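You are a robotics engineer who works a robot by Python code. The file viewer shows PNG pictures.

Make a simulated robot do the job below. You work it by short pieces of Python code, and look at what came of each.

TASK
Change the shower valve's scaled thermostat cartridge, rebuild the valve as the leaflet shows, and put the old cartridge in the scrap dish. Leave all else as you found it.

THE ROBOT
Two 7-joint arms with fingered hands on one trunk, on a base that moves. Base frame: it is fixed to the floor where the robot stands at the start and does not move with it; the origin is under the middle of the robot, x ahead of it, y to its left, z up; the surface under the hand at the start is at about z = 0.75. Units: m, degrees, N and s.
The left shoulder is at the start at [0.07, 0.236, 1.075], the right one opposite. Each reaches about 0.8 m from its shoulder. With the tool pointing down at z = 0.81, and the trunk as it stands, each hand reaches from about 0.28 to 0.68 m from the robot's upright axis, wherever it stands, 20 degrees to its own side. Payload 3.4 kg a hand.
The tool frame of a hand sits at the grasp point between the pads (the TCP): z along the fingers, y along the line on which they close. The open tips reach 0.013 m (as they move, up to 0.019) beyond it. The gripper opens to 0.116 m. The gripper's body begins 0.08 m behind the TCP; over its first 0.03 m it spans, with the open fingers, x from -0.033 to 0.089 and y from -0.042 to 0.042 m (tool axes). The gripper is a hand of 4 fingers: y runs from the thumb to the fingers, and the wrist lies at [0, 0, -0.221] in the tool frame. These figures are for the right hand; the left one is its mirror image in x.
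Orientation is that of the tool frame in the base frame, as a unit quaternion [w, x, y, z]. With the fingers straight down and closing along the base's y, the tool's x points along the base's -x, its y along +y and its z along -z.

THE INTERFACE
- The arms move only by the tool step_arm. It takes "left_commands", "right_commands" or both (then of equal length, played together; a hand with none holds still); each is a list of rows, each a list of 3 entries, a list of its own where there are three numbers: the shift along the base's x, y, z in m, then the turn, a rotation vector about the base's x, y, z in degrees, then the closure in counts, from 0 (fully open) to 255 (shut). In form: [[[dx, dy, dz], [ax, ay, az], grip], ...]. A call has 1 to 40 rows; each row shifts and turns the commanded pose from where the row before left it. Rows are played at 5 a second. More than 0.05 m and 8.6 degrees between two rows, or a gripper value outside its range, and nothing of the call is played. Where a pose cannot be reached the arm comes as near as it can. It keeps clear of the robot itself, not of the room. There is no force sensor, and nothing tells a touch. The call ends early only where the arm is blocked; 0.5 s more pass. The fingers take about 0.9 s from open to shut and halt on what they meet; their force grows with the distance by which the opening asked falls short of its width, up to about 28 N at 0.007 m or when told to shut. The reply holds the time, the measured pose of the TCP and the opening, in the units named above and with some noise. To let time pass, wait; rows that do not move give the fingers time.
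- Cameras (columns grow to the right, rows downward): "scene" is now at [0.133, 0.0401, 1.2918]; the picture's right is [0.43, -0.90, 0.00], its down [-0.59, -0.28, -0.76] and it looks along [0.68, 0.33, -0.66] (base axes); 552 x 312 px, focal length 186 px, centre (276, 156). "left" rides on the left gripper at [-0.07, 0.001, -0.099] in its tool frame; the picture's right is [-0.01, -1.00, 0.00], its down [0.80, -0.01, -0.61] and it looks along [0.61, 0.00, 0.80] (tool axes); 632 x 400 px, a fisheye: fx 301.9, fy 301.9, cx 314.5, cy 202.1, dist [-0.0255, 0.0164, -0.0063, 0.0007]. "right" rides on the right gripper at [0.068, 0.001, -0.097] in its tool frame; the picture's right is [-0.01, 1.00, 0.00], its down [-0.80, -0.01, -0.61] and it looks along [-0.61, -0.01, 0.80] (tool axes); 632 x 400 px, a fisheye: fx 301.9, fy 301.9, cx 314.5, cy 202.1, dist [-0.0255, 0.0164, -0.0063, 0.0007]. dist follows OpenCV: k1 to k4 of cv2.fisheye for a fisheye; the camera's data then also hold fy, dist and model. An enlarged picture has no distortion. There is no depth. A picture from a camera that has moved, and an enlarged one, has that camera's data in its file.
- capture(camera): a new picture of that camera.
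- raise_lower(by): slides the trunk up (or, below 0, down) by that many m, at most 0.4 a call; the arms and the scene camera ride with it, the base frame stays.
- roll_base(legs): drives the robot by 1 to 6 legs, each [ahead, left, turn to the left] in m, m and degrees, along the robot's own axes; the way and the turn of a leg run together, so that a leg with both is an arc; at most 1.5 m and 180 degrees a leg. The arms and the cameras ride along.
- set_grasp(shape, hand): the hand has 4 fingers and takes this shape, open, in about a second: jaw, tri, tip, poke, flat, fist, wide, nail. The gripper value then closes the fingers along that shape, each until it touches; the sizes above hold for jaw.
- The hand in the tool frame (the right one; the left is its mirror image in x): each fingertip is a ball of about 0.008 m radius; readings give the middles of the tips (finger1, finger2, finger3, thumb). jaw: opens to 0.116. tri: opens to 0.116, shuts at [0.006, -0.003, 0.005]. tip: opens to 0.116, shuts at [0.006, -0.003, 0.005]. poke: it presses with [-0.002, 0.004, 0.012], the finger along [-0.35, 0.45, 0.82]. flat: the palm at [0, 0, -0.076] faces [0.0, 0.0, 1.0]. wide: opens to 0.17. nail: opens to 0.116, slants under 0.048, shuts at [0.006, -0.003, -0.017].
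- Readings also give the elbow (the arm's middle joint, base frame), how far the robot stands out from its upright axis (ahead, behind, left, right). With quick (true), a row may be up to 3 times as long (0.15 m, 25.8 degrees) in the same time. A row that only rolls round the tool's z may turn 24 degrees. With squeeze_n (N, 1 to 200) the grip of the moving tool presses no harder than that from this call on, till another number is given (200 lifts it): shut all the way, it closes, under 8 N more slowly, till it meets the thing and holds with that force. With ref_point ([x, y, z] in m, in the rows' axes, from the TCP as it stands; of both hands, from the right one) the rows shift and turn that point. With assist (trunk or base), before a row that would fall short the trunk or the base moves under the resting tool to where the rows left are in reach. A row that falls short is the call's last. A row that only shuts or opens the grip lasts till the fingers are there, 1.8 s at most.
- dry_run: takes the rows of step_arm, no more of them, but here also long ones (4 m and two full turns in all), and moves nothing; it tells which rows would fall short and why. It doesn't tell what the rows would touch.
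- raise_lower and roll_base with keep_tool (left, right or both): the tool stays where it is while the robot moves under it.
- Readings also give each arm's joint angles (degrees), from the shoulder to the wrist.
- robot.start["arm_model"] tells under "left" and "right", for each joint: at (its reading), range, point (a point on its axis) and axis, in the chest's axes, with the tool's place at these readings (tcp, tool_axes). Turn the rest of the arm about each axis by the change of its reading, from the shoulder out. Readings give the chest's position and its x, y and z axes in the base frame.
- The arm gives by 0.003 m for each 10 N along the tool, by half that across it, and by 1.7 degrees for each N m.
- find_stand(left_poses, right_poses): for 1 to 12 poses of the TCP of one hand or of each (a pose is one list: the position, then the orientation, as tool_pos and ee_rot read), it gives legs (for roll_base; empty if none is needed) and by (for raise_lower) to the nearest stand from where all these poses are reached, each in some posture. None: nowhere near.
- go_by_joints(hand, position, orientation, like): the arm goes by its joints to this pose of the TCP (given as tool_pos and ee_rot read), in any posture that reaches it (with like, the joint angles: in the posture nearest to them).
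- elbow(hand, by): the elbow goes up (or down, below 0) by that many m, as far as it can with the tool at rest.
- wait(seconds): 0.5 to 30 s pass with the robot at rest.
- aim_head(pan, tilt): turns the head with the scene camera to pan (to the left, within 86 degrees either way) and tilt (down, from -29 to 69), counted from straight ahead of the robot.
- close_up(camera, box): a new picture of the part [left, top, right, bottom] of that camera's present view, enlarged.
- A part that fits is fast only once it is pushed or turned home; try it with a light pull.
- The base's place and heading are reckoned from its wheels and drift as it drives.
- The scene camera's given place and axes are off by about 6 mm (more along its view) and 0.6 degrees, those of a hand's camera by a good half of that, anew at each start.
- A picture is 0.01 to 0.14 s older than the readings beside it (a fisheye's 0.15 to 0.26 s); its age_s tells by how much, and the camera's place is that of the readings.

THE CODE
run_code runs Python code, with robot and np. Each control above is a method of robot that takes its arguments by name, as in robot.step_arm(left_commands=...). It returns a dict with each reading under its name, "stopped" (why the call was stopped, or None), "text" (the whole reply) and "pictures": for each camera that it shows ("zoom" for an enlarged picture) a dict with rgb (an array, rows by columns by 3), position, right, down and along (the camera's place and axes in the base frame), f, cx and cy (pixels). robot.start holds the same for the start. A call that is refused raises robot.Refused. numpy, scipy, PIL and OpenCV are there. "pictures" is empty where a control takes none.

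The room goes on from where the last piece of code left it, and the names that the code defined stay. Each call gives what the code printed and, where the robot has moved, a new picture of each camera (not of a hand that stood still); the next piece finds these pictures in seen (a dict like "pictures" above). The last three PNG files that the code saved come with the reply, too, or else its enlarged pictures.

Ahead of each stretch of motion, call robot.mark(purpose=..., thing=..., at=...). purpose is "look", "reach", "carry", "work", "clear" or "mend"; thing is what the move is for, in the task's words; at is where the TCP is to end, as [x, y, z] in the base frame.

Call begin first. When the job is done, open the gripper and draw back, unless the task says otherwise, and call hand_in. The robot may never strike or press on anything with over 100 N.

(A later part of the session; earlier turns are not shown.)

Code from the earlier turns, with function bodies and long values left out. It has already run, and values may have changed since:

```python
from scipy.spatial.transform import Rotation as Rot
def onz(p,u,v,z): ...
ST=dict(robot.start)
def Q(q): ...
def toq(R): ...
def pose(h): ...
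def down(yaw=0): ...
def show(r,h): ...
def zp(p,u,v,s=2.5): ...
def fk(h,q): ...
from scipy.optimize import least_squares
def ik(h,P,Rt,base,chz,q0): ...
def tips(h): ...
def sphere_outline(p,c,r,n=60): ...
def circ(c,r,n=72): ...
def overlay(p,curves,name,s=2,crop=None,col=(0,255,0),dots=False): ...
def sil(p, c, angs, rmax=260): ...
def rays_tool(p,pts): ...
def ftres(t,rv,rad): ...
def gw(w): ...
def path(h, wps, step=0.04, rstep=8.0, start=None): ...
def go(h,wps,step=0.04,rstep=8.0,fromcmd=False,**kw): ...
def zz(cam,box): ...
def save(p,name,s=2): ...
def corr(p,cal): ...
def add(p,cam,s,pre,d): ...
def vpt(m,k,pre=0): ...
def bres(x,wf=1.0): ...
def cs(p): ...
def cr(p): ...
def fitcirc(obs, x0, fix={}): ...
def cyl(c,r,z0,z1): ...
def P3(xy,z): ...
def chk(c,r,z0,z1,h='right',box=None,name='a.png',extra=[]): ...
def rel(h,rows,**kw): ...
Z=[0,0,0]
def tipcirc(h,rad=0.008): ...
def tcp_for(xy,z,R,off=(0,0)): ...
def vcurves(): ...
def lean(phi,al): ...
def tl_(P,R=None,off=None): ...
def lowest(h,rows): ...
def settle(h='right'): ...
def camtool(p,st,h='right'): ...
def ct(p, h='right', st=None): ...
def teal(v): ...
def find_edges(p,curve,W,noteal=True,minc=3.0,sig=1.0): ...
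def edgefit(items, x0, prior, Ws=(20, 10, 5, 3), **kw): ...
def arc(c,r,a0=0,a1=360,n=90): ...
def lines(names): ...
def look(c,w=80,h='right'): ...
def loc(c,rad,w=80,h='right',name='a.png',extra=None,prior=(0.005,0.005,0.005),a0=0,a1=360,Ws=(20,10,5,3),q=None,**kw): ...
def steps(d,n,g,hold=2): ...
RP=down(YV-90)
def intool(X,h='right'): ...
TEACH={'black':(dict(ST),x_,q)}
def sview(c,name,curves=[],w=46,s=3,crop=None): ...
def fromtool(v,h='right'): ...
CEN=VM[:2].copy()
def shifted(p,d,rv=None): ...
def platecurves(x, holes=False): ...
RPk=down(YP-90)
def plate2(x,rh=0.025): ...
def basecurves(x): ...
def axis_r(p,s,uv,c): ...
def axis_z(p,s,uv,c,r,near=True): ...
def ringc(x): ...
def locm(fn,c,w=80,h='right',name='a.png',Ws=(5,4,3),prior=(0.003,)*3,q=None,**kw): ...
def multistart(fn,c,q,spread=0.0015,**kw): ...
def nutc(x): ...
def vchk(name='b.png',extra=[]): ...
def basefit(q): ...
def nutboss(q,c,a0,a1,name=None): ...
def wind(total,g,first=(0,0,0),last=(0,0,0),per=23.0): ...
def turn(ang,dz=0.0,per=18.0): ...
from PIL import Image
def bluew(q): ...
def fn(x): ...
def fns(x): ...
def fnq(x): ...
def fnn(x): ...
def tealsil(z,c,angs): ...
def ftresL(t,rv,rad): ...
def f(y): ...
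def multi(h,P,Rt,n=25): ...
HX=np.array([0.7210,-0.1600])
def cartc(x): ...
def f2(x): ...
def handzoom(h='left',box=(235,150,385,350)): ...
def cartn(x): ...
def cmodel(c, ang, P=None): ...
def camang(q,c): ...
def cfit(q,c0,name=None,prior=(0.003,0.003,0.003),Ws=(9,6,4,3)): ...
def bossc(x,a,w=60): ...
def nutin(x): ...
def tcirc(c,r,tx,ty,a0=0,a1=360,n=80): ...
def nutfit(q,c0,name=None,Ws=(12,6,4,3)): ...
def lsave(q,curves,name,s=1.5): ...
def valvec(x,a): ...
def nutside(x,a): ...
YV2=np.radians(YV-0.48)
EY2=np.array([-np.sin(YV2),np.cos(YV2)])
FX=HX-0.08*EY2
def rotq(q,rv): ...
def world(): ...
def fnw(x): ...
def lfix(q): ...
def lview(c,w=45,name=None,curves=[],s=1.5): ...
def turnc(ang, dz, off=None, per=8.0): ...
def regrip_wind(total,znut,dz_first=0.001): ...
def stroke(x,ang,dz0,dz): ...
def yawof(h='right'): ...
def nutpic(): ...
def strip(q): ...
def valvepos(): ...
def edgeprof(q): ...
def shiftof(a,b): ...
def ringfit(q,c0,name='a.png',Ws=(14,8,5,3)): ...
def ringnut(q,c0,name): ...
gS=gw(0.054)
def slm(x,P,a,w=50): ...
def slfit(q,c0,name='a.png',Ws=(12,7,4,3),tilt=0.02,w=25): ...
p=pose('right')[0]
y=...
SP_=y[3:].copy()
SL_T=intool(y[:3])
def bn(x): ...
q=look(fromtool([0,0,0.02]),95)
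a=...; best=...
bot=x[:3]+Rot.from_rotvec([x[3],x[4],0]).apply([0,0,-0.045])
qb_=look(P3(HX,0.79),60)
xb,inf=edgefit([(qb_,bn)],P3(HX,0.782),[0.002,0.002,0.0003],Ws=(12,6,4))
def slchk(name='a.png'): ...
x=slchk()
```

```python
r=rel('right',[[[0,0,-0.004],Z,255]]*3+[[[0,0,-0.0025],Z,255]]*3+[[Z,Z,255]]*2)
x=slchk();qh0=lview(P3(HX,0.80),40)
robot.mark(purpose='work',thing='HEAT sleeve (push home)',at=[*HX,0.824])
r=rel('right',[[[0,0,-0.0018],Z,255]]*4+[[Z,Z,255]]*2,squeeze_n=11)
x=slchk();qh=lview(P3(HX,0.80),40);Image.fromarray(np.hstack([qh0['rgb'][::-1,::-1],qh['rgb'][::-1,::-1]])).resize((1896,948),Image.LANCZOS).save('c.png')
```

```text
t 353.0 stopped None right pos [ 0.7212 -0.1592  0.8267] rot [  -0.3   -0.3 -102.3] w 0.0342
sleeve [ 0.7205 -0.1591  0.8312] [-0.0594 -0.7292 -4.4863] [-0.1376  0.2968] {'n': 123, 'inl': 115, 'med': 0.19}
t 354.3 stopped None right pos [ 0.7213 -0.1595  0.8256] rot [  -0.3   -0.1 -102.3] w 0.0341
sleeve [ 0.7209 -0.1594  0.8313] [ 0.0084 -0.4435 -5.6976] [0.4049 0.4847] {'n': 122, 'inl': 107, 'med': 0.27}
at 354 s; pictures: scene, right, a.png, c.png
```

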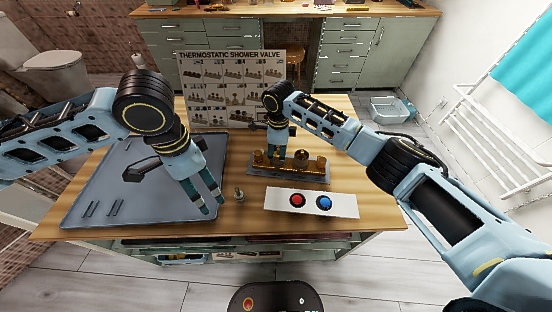

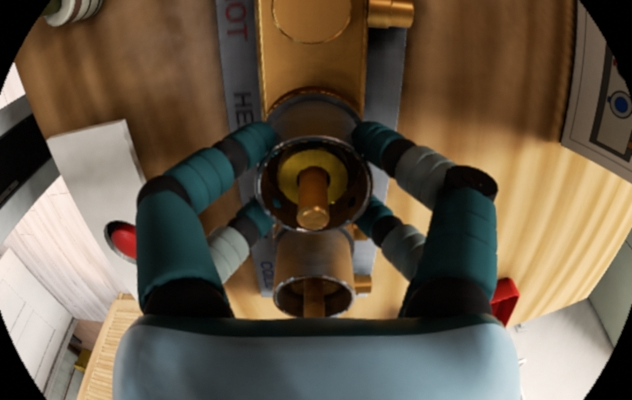

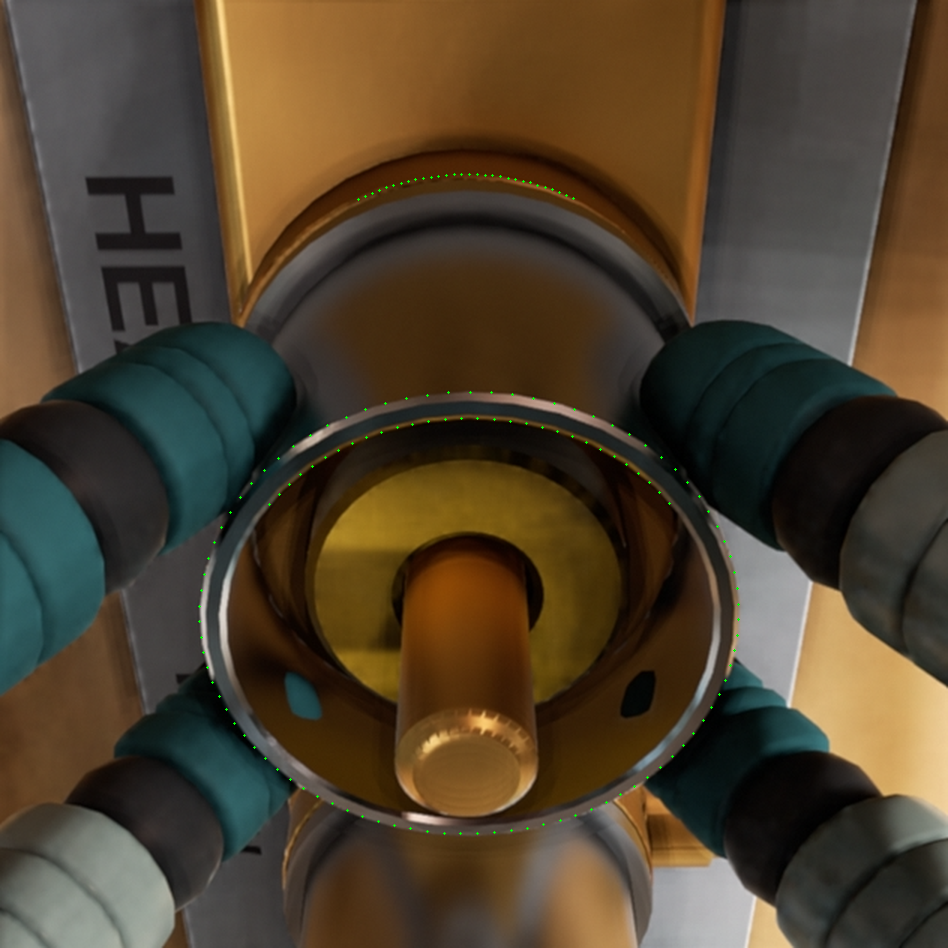

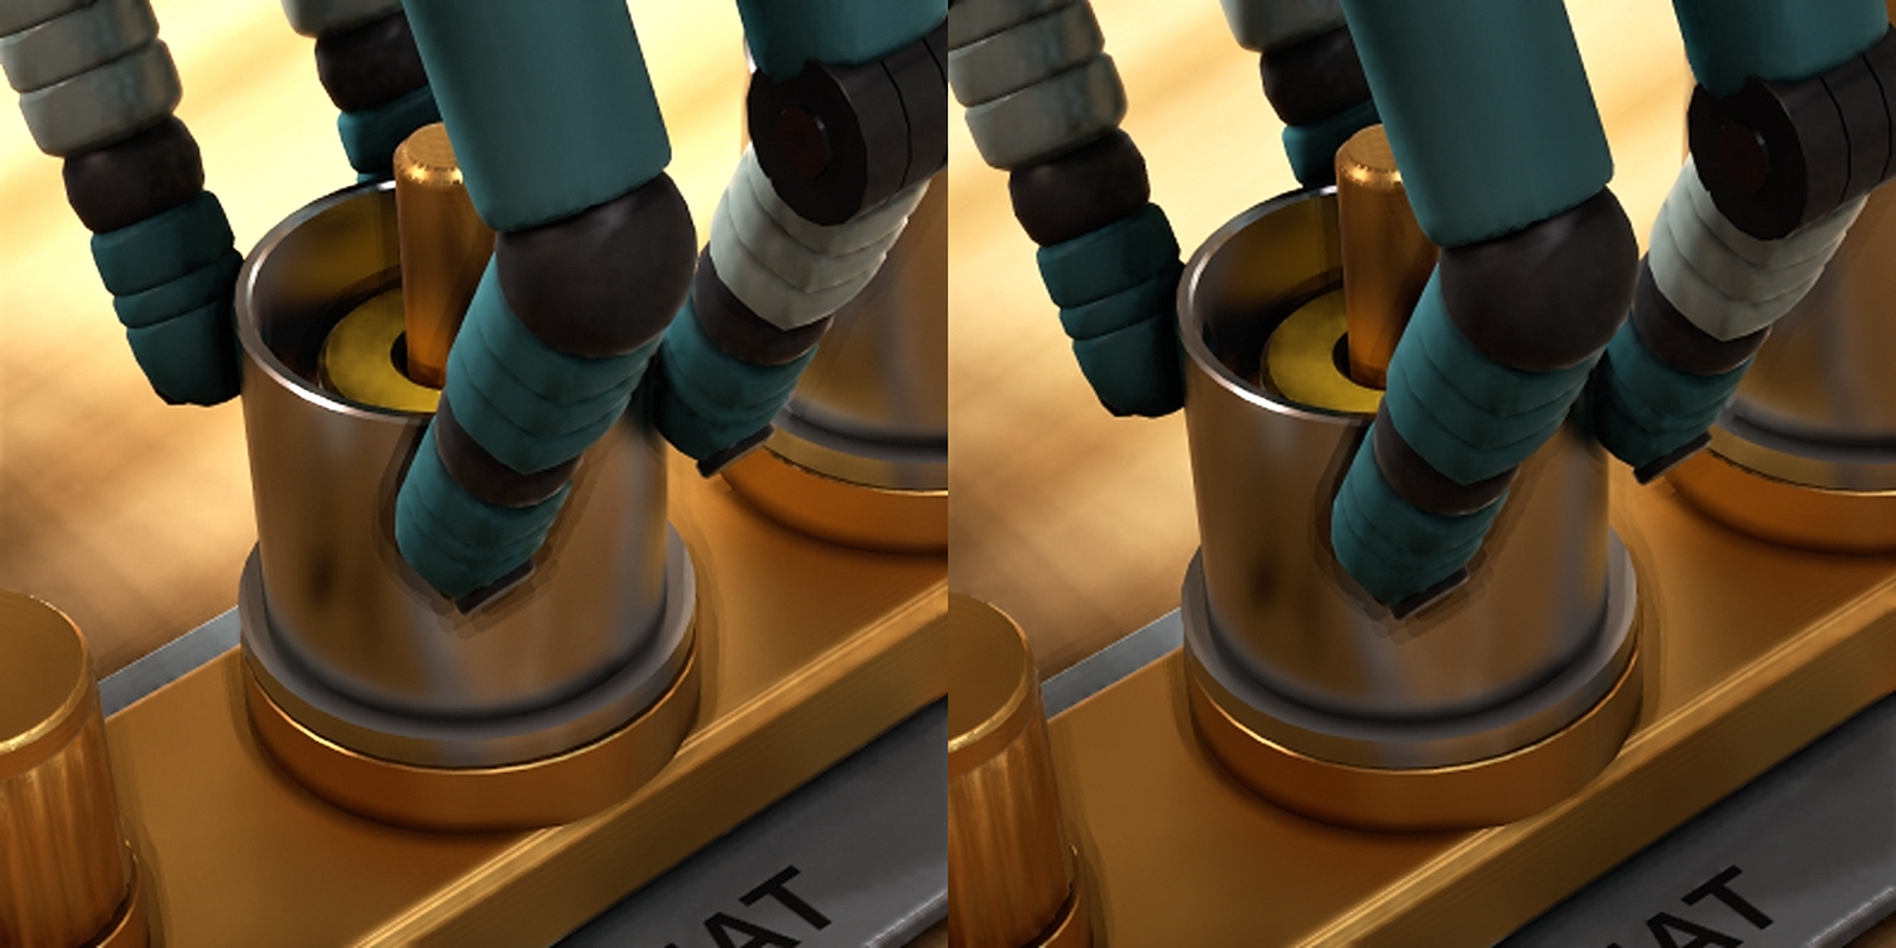

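```python
robot.mark(purpose='clear',thing='HEAT sleeve',at=[*HX,0.875])
r=rel('right',[[[0,0,0.0055],Z,255],[Z,Z,gS],[[0,0,0.012],Z,gS]])
gPl=gw(0.098);PK_P=np.array([0.5525,-0.2445])
robot.mark(purpose='reach',thing='cover plate',at=[*PK_P,0.7895])
r=go('right',[([0.7205,-0.160,0.868],RP,gw(0.06),1),([0.705,-0.168,0.885],RP,gw(0.07),1),([0.565,-0.238,0.87],RPk,gPl,5),(P3(PK_P,0.84),RPk,gPl,1),(P3(PK_P,0.84),RPk,gPl,2)])
qh=lview(P3(CEN,0.81),60,'c.png',[])
ph=ct(robot.capture(camera='right')['pictures']['right'])
```

```text
t 356.3 stopped None right pos [ 0.7226 -0.1606  0.8373] rot [  -0.3   -0.3 -102.5] w 0.0546
t 358.4 stopped None right pos [ 0.5509 -0.2435  0.8413] rot [   0.3    0.  -100.9] w 0.0982
   err mm [-1.6  1.   1.3] rows 10 chest [0.1869, -0.112, 1.1253]
at 358 s; pictures: scene, right, c.png
```

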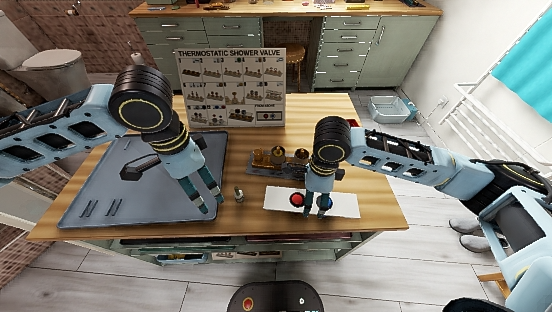

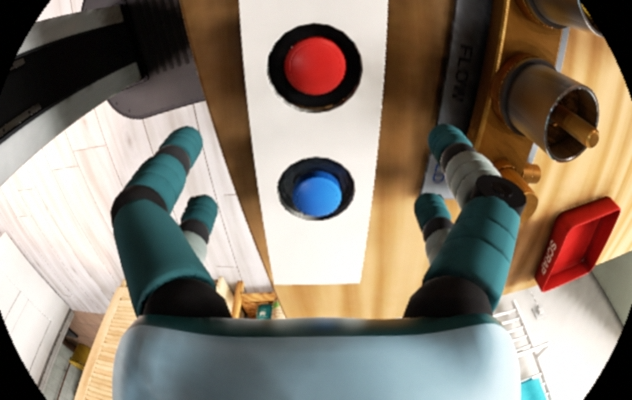

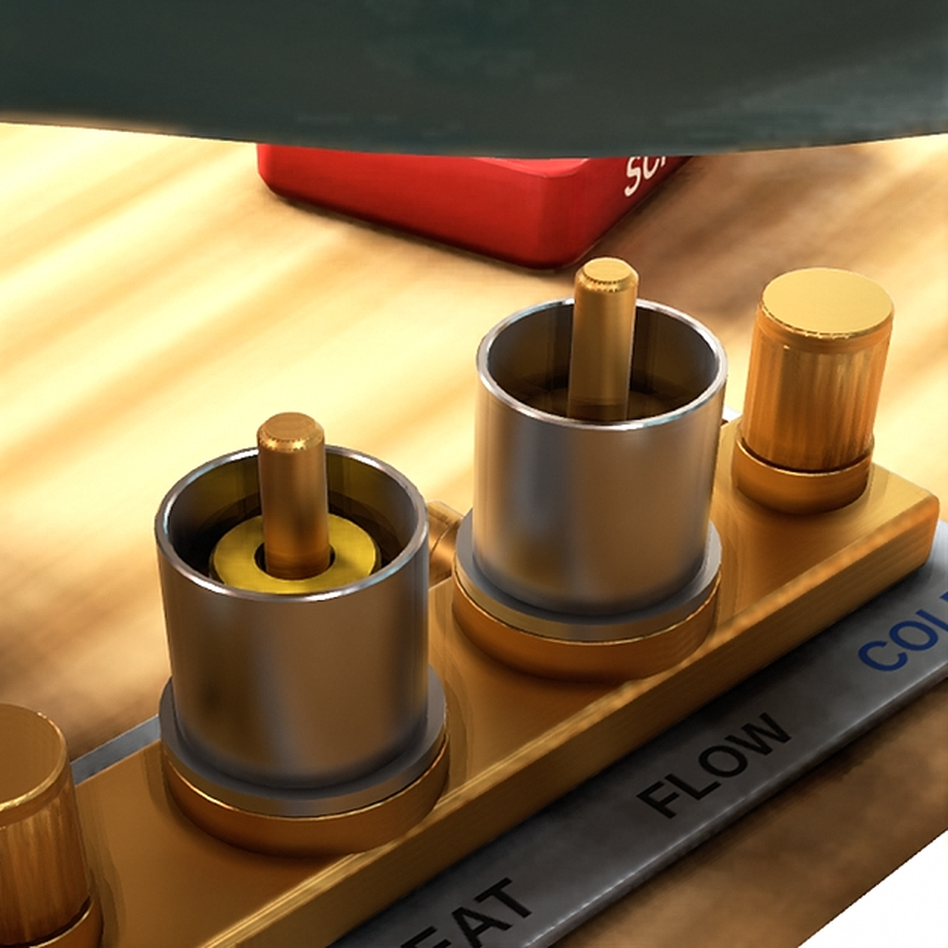

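```python
def plmodel(x,ymax=0.075):
    R=Rot.from_euler('z',x[3])*Rot.from_rotvec([x[5],x[4],0]);W,L=0.0379,0.1401
    cs_=[np.linspace([-W,-L,0],[-W,ymax,0],80)[2:-2],np.linspace([W,-L,0],[W,ymax,0],80)[2:-2],np.linspace([-W,-L,0],[W,-L,0],30)[2:-2],arc([0,0.04,0],0.0262,0,360),arc([0,-0.04,0],0.0262,0,360)]
    return [R.apply(c)+x[:3] for c in cs_]
def plfit(x0,name='a.png',prior=(0.003,0.003,0.002,0.02,0.02,0.02),Ws=(10,6,4,3),box=(165,0,465,300)):
    q=ct(zz('right',box));x,inf=edgefit([(q,plmodel)],x0,prior,Ws=Ws)
    overlay(q,plmodel(x),name,1.5,dots=True);print('plate',x[:3],np.degrees(x[3:]),inf,'in tool',intool(x[:3])*1000);return x,q
xp,q=plfit([*PK_P,0.788,np.radians(-11.08),0,0])
```

```text
plate [ 0.5507 -0.2466  0.7875] [-10.8096   0.4881   0.4476] {'n': 297, 'inl': 237, 'med': 0.3} in tool [-3.297   0.238  53.8104]
at 358 s; pictures: a.png
```

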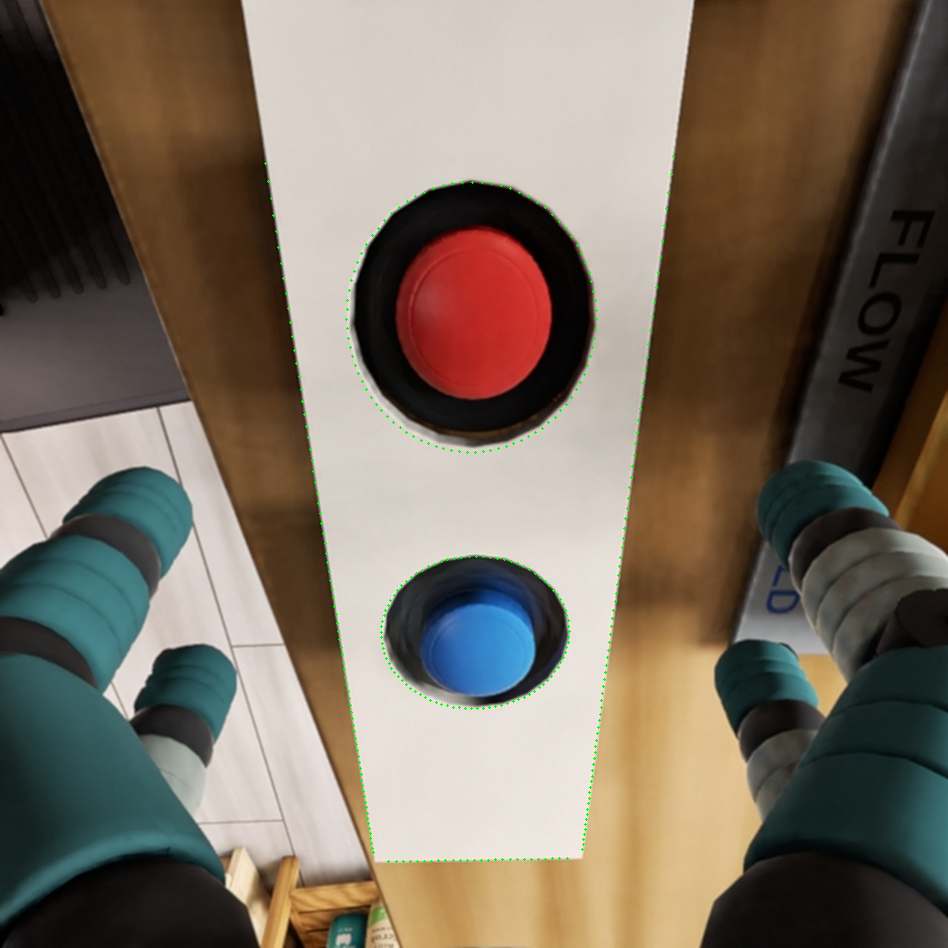

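```python
t=TEACH['plate'][0];print({k:t[k] for k in t if k.startswith('right') and k[6:9] in('too','gri','fin')})
tgt=np.array([xp[0],xp[1],0.7893]);Rg=down(-90+np.degrees(xp[3]))
r=go('right',[(tgt+[0,0,0.02],Rg,gPl,1),(tgt+[0,0,0.004],Rg,gw(0.092),1),(tgt,Rg,gw(0.088),1),(tgt,Rg,gw(0.088),2)])
xp,q=plfit(xp,'b.png',box=(140,0,490,320));print(ST['right_fingertips'])
```

```text
{'right_tool_pos': [0.7111, -0.1965, 0.8224], 'right_gripper_width': 0.0698, 'right_fingertips': [[0.0193, 0.0426, 0.0045], [-0.0199, 0.0422, 0.0052], [-0.0188, -0.0433, 0.0049], [0.0187, -0.0431, 0.0051]]}
t 359.8 stopped None right pos [ 0.5499 -0.247   0.7889] rot [  -0.3    0.  -100.9] w 0.0869
   err mm [-0.8 -0.4 -0.4] rows 5 chest [0.1868, -0.112, 1.1253]
plate [ 0.5524 -0.2467  0.7903] [-10.7458   0.6279   0.2986] {'n': 279, 'inl': 205, 'med': 0.53} in tool [ 0.773   2.4059 -1.4472]
[[0.0192, 0.0524, 0.0049], [-0.0187, 0.0519, 0.005], [-0.0178, -0.0517, 0.0035], [0.0182, -0.0515, 0.0042]]
at 360 s; pictures: scene, right, b.png
```

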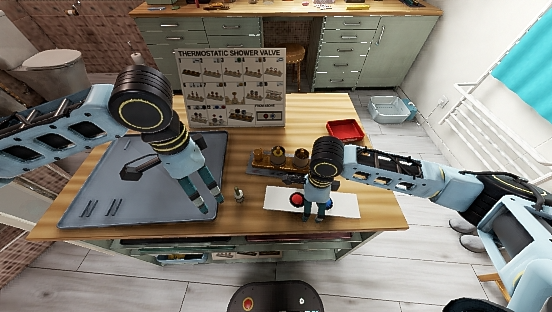

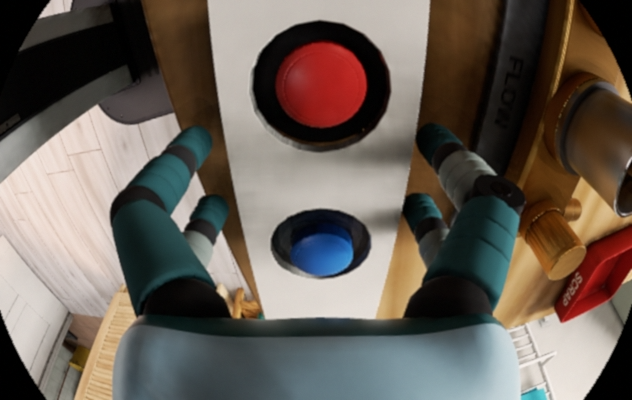

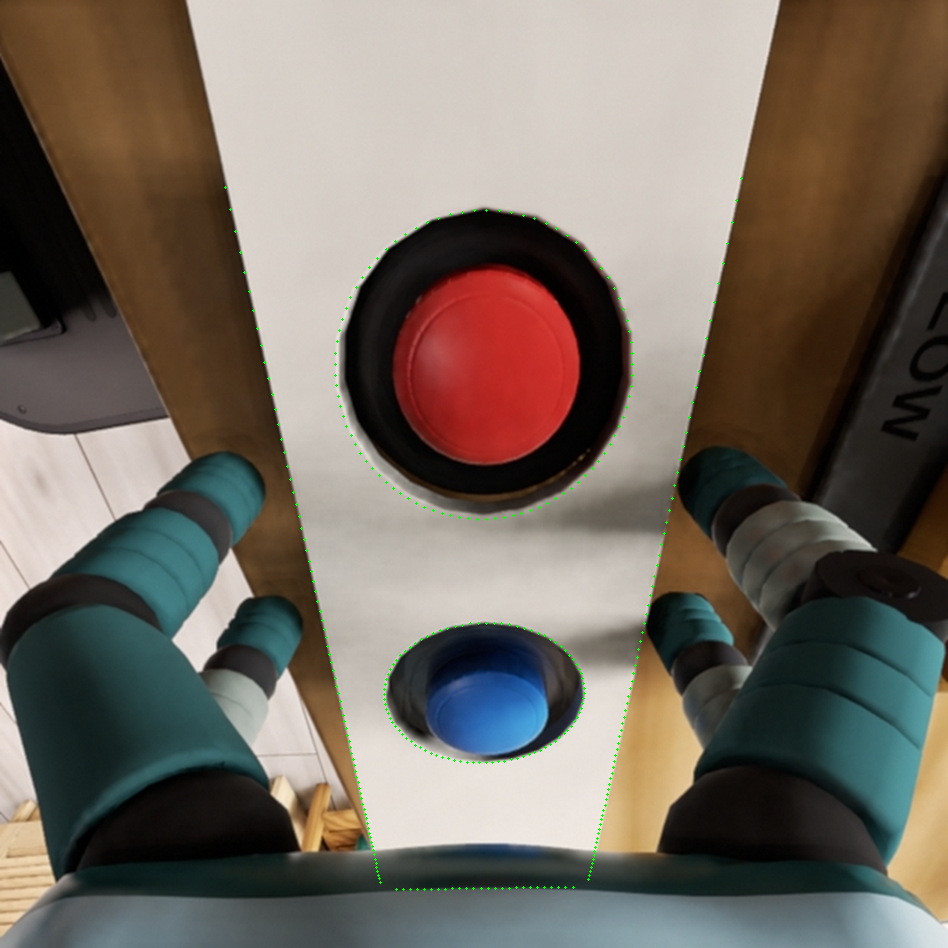

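```python
d=pose('right')[1].apply([0.0003,0.002,0])
r=rel('right',[[[d[0],d[1],0.0005],Z,gw(0.084)],[Z,Z,gw(0.078)],[Z,Z,255],[Z,Z,255]],squeeze_n=11)
robot.mark(purpose='carry',thing='cover plate',at=[*((HX+FX)/2),0.8224])
r=rel('right',[[[0,0,0.002],Z,255],[[0,0,0.004],Z,255],[[0,0,0.007],Z,255],[[0,0,0.01],Z,255],[Z,Z,255],[Z,Z,255]])
print(ST['right_fingertips'])
x0=xp.copy();x0[:3]=fromtool([0.0005,0,-0.0015]);xp,q=plfit(x0,'b.png',box=(140,0,490,320))
qh=lview(fromtool([0.03,0,0]),70,'c.png',[])
```

```text
t 360.9 stopped None right pos [ 0.5525 -0.2471  0.7885] rot [  -0.3    0.  -101. ] w 0.0741
t 362.2 stopped None right pos [ 0.5522 -0.247   0.8117] rot [  -0.1    0.  -100.9] w 0.0741
[[0.0189, 0.0427, 0.0052], [-0.0187, 0.0426, 0.0051], [-0.0188, -0.0429, 0.0058], [0.0173, -0.0444, 0.0049]]
plate [ 0.5524 -0.2457  0.813 ] [-10.5375   0.2502   0.1053] {'n': 261, 'inl': 204, 'med': 0.39} in tool [ 1.3356 -0.0934 -1.2604]
at 362 s; pictures: scene, right, b.png, c.png
```

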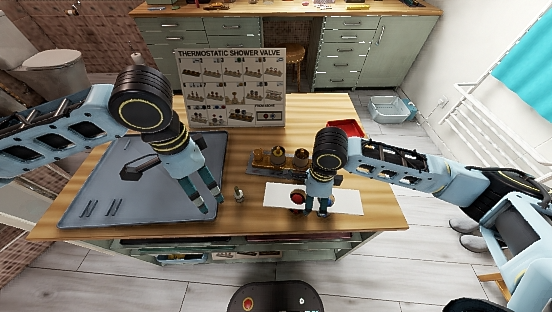

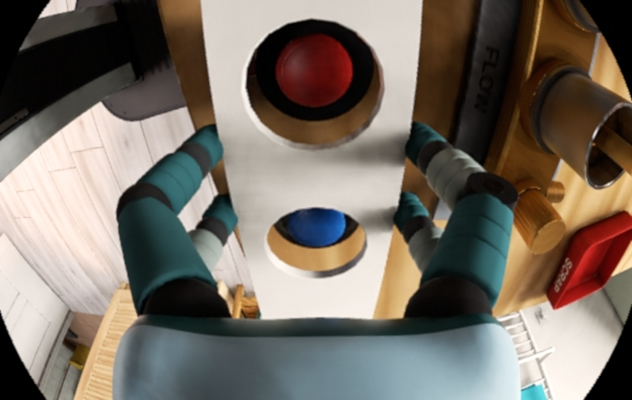

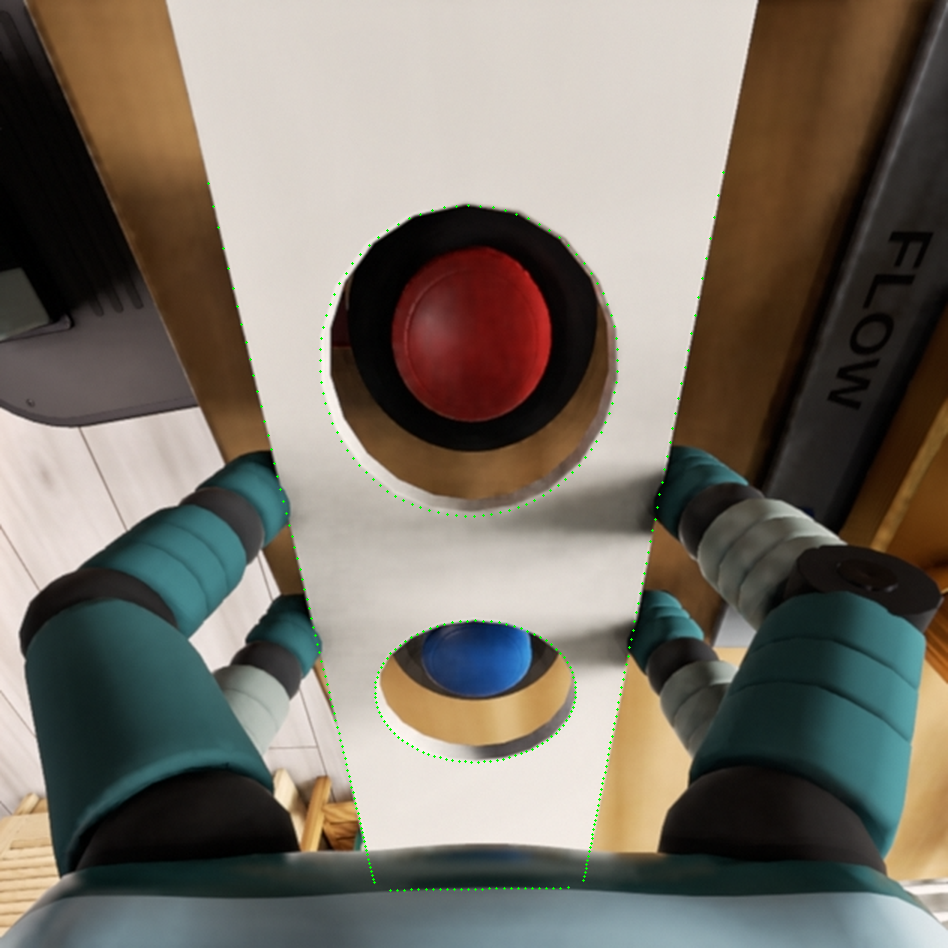

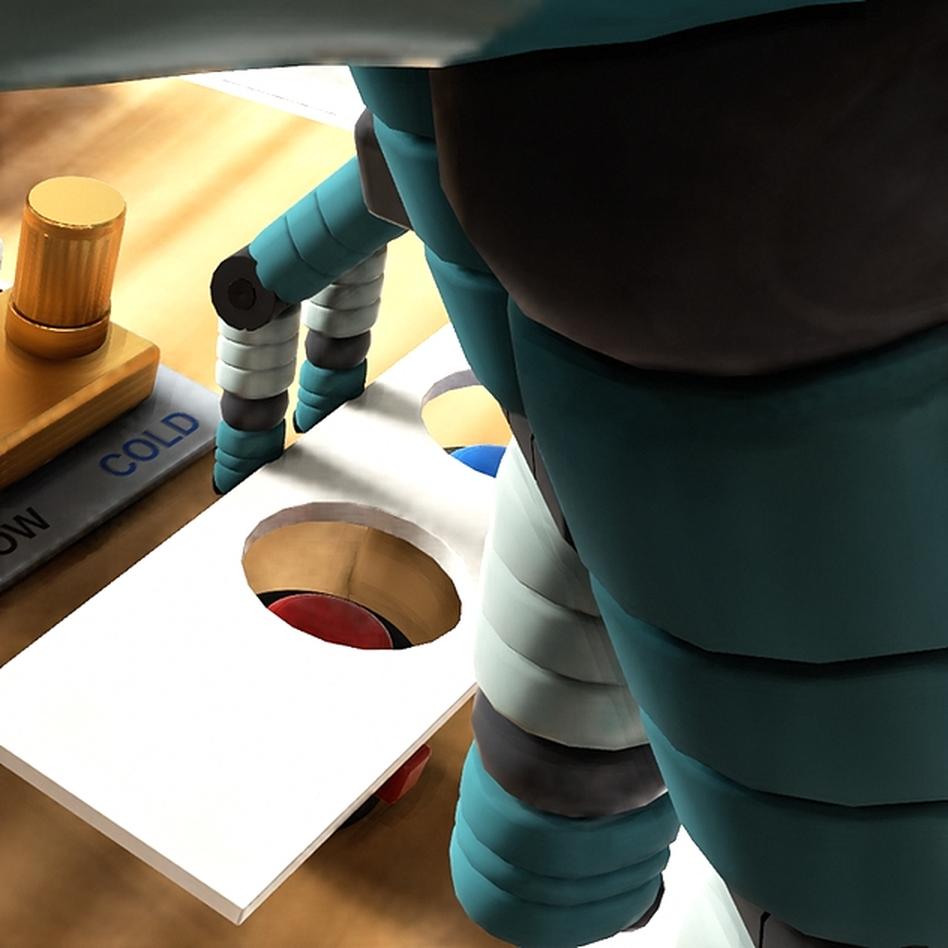

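```python
CV=(HX+FX)/2;PL_T=intool(xp[:3]);Rv=down(-90+np.degrees(YV2)-0.36)
T=CV-Rv.apply([PL_T[0],PL_T[1],0])[:2]
r=go('right',[([0.556,-0.246,0.84],None,255,1),([0.575,-0.241,0.870],None,255,1),([0.61,-0.231,0.880],None,255,1),(P3(T-[0.012,0.004],0.880),Rv,255,3),(P3(T,0.872),Rv,255,1),(P3(T,0.843),Rv,255,3),(P3(T,0.843),Rv,255,2)])
x0=xp.copy();x0[:3]=fromtool(PL_T);x0[3]=YV2;xp,q=plfit(x0,'b.png',box=(140,0,490,320))
qA=look(P3(HX,0.83),85);overlay(qA,[arc(P3(HX,0.830),0.025),arc(P3(HX,0.8475),0.0047,n=30)]+plmodel(xp)[3:],'a.png',1.5,dots=True)
qh=lview(P3(CV,0.83),55,'c.png',[])
```

```text
t 364.7 stopped None right pos [ 0.7145 -0.2     0.8425] rot [   0.     0.1 -103.1] w 0.0742
   err mm [ 2.4  0.4 -0.5] rows 12 chest [0.1862, -0.1116, 1.1252]
plate [ 0.7148 -0.1986  0.8441] [-12.78     0.1928  -0.0471] {'n': 255, 'inl': 198, 'med': 0.34} in tool [ 1.4651  0.0042 -1.6444]
at 365 s; pictures: scene, right, b.png, a.png, c.png
```

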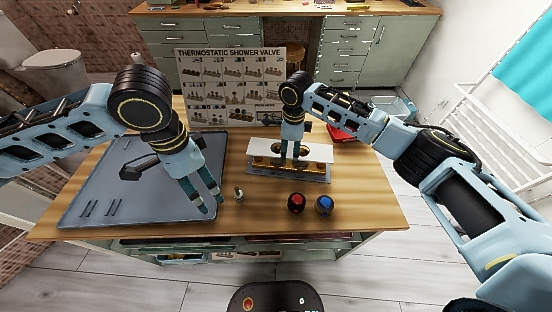

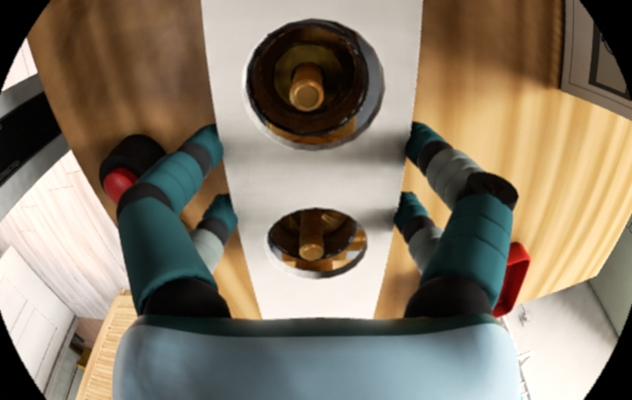

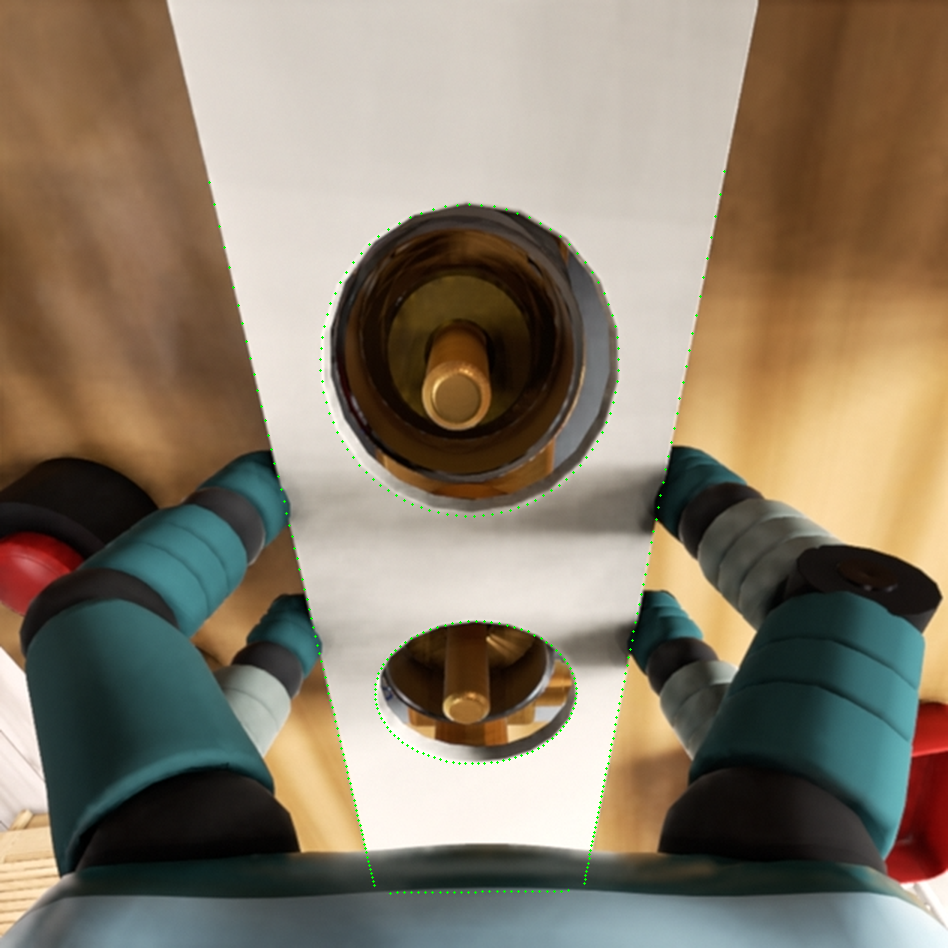

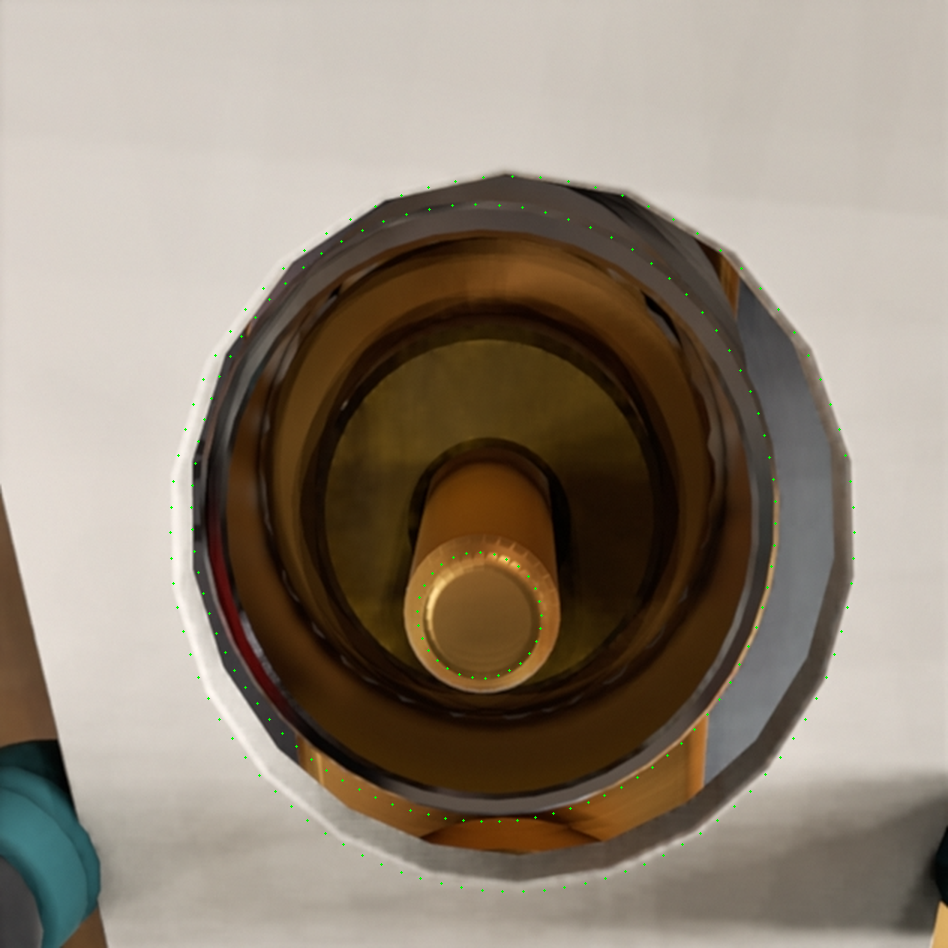

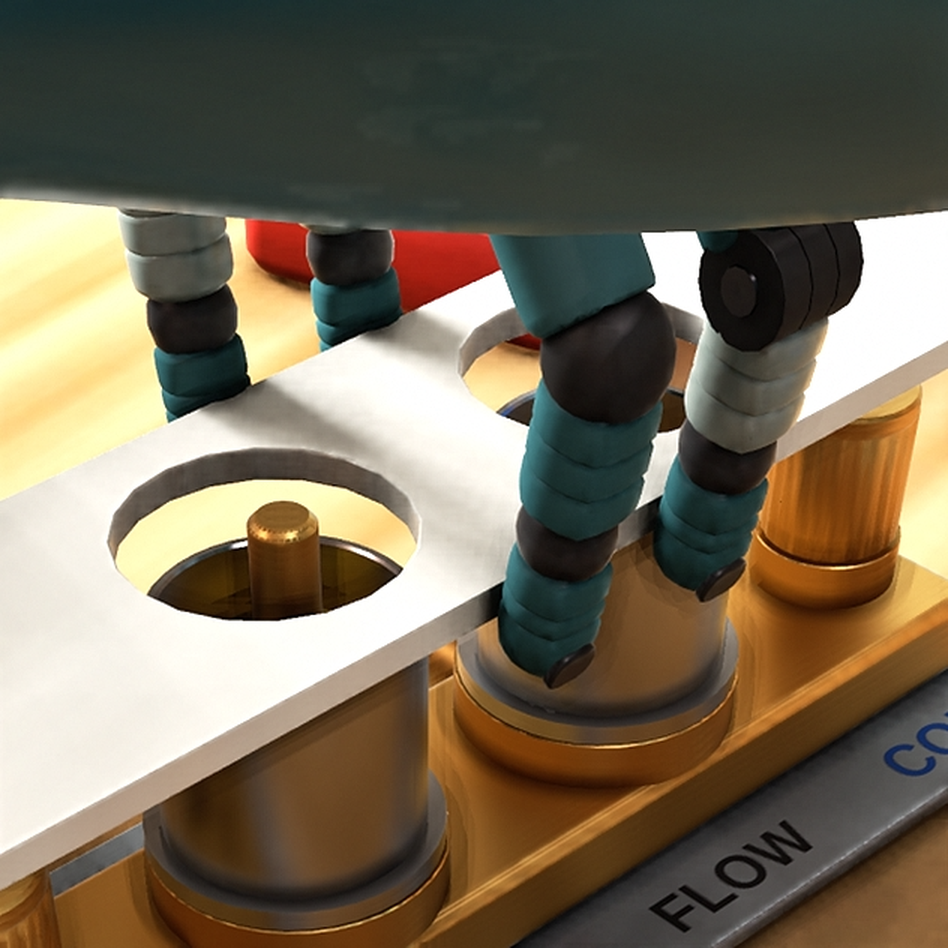

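```python
r=rel('right',[[[-0.0014,-0.0002,-0.003],Z,255],[[0,0,-0.003],Z,255],[Z,Z,255],[Z,Z,255]])
def platechk():
    global xp
    x0=xp.copy();x0[:3]=fromtool(PL_T);xp,q=plfit(x0,'b.png',box=(140,0,490,320))
    qA=look(P3(HX,0.83),85);qB=look(P3(FX,0.838),60)
    R=Rot.from_euler('z',xp[3]);hA=xp[:3]+R.apply([0,0.04,0]);hB=xp[:3]+R.apply([0,-0.04,0])
    xa,inf=edgefit([(qA,lambda y:[arc(y,0.0249,0,360),arc(y,0.0226,0,360)])],[HX[0],HX[1],0.830],[0.002,0.002,0.001],Ws=(12,7,4,3))
    print('HEAT sleeve',xa,inf,'hole - sleeve',(hA-xa)*1000)
    overlay(qA,[arc(xa,0.0249),arc(hA,0.0262)],'a.png',1.5,dots=True);overlay(qB,[arc(P3(xa[:2]-0.08*EY2,xa[2]),0.0249),arc(P3(xa[:2]-0.08*EY2,xa[2]+0.0178),0.0047,n=30),arc(hB,0.0262)],'b.png',1.5,dots=True)
platechk()
```

```text
t 365.7 stopped None right pos [ 0.7133 -0.2008  0.8381] rot [   0.     0.1 -103.1] w 0.0742
plate [ 0.7136 -0.1994  0.8397] [-12.7903   0.2318   0.0703] {'n': 256, 'inl': 184, 'med': 0.5} in tool [ 1.4529  0.0175 -1.5893]
HEAT sleeve [ 0.7221 -0.1593  0.8337] {'n': 119, 'inl': 86, 'med': 0.63} hole - sleeve [ 0.4087 -1.0767  5.993 ]
at 366 s; pictures: scene, right, a.png, b.png
```

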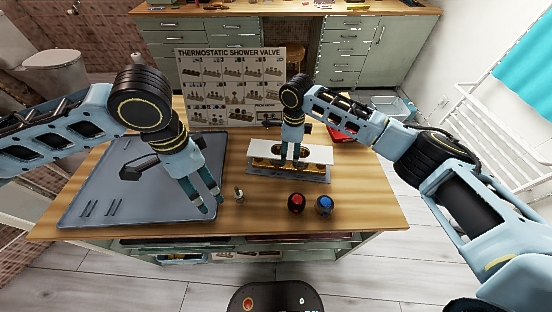

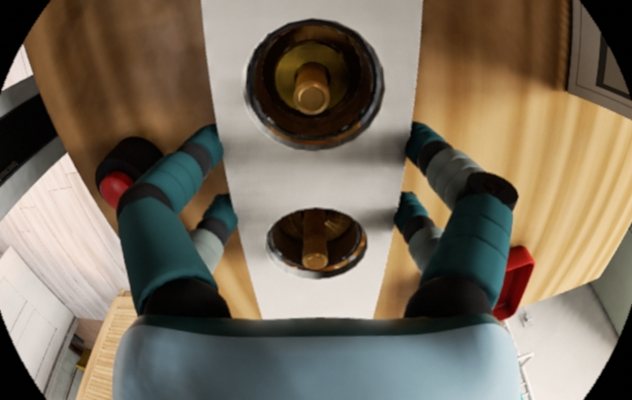

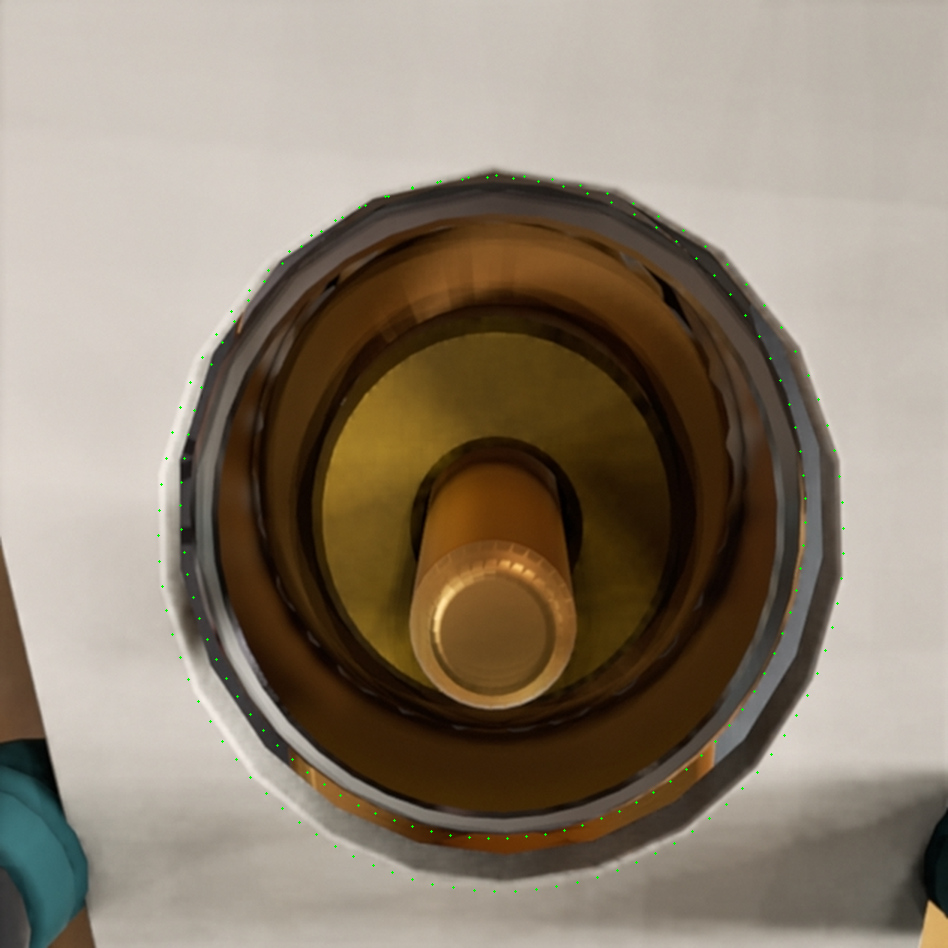

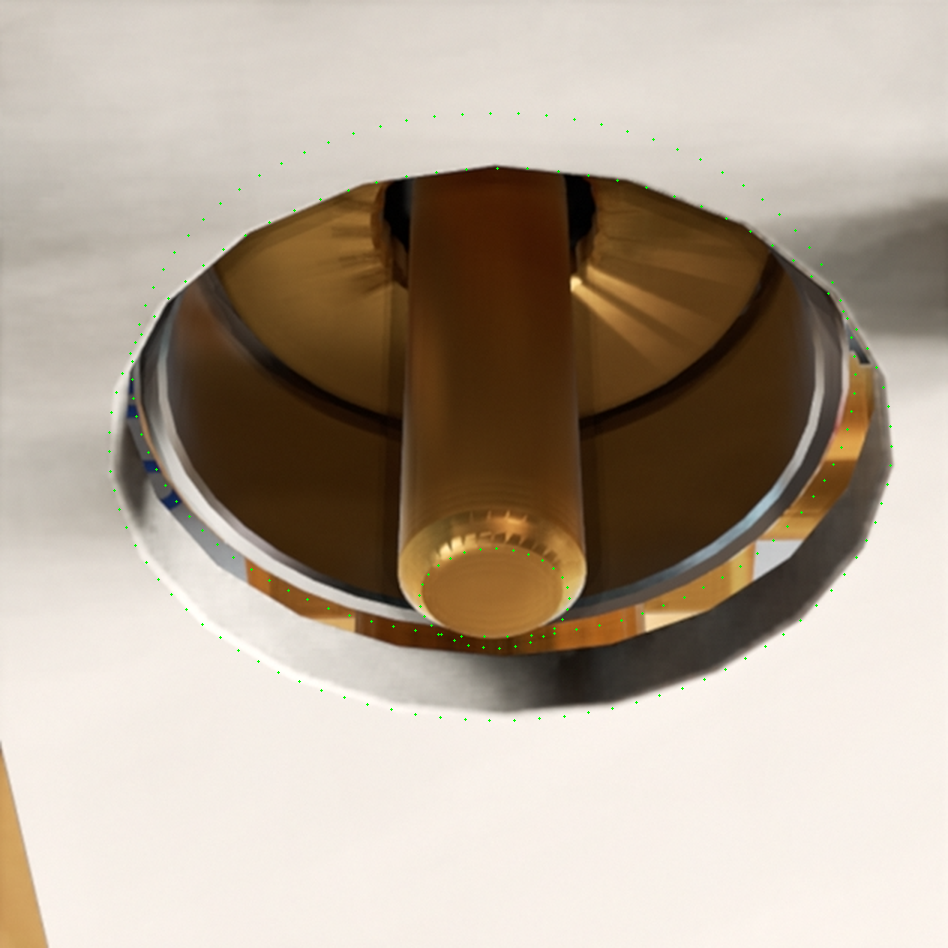

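```python
r=rel('right',[[[-0.0003,0.0002,-0.001],Z,255]]+[[[0,0,-0.0015],Z,255]]*4+[[Z,Z,255]]*2)
x0=xp.copy();x0[:3]=fromtool(PL_T);xp,q=plfit(x0,'b.png',box=(140,0,490,320))
qh=lview(P3(CV,0.82),55,'c.png',[])
```

```text
t 367.4 stopped None right pos [ 0.7113 -0.2005  0.8299] rot [   0.1    0.3 -103.1] w 0.0742
plate [ 0.7117 -0.1991  0.8316] [-12.7853   0.6729   0.1067] {'n': 252, 'inl': 182, 'med': 0.37} in tool [ 1.5016  0.1098 -1.6512]
at 367 s; pictures: scene, right, b.png, c.png
```

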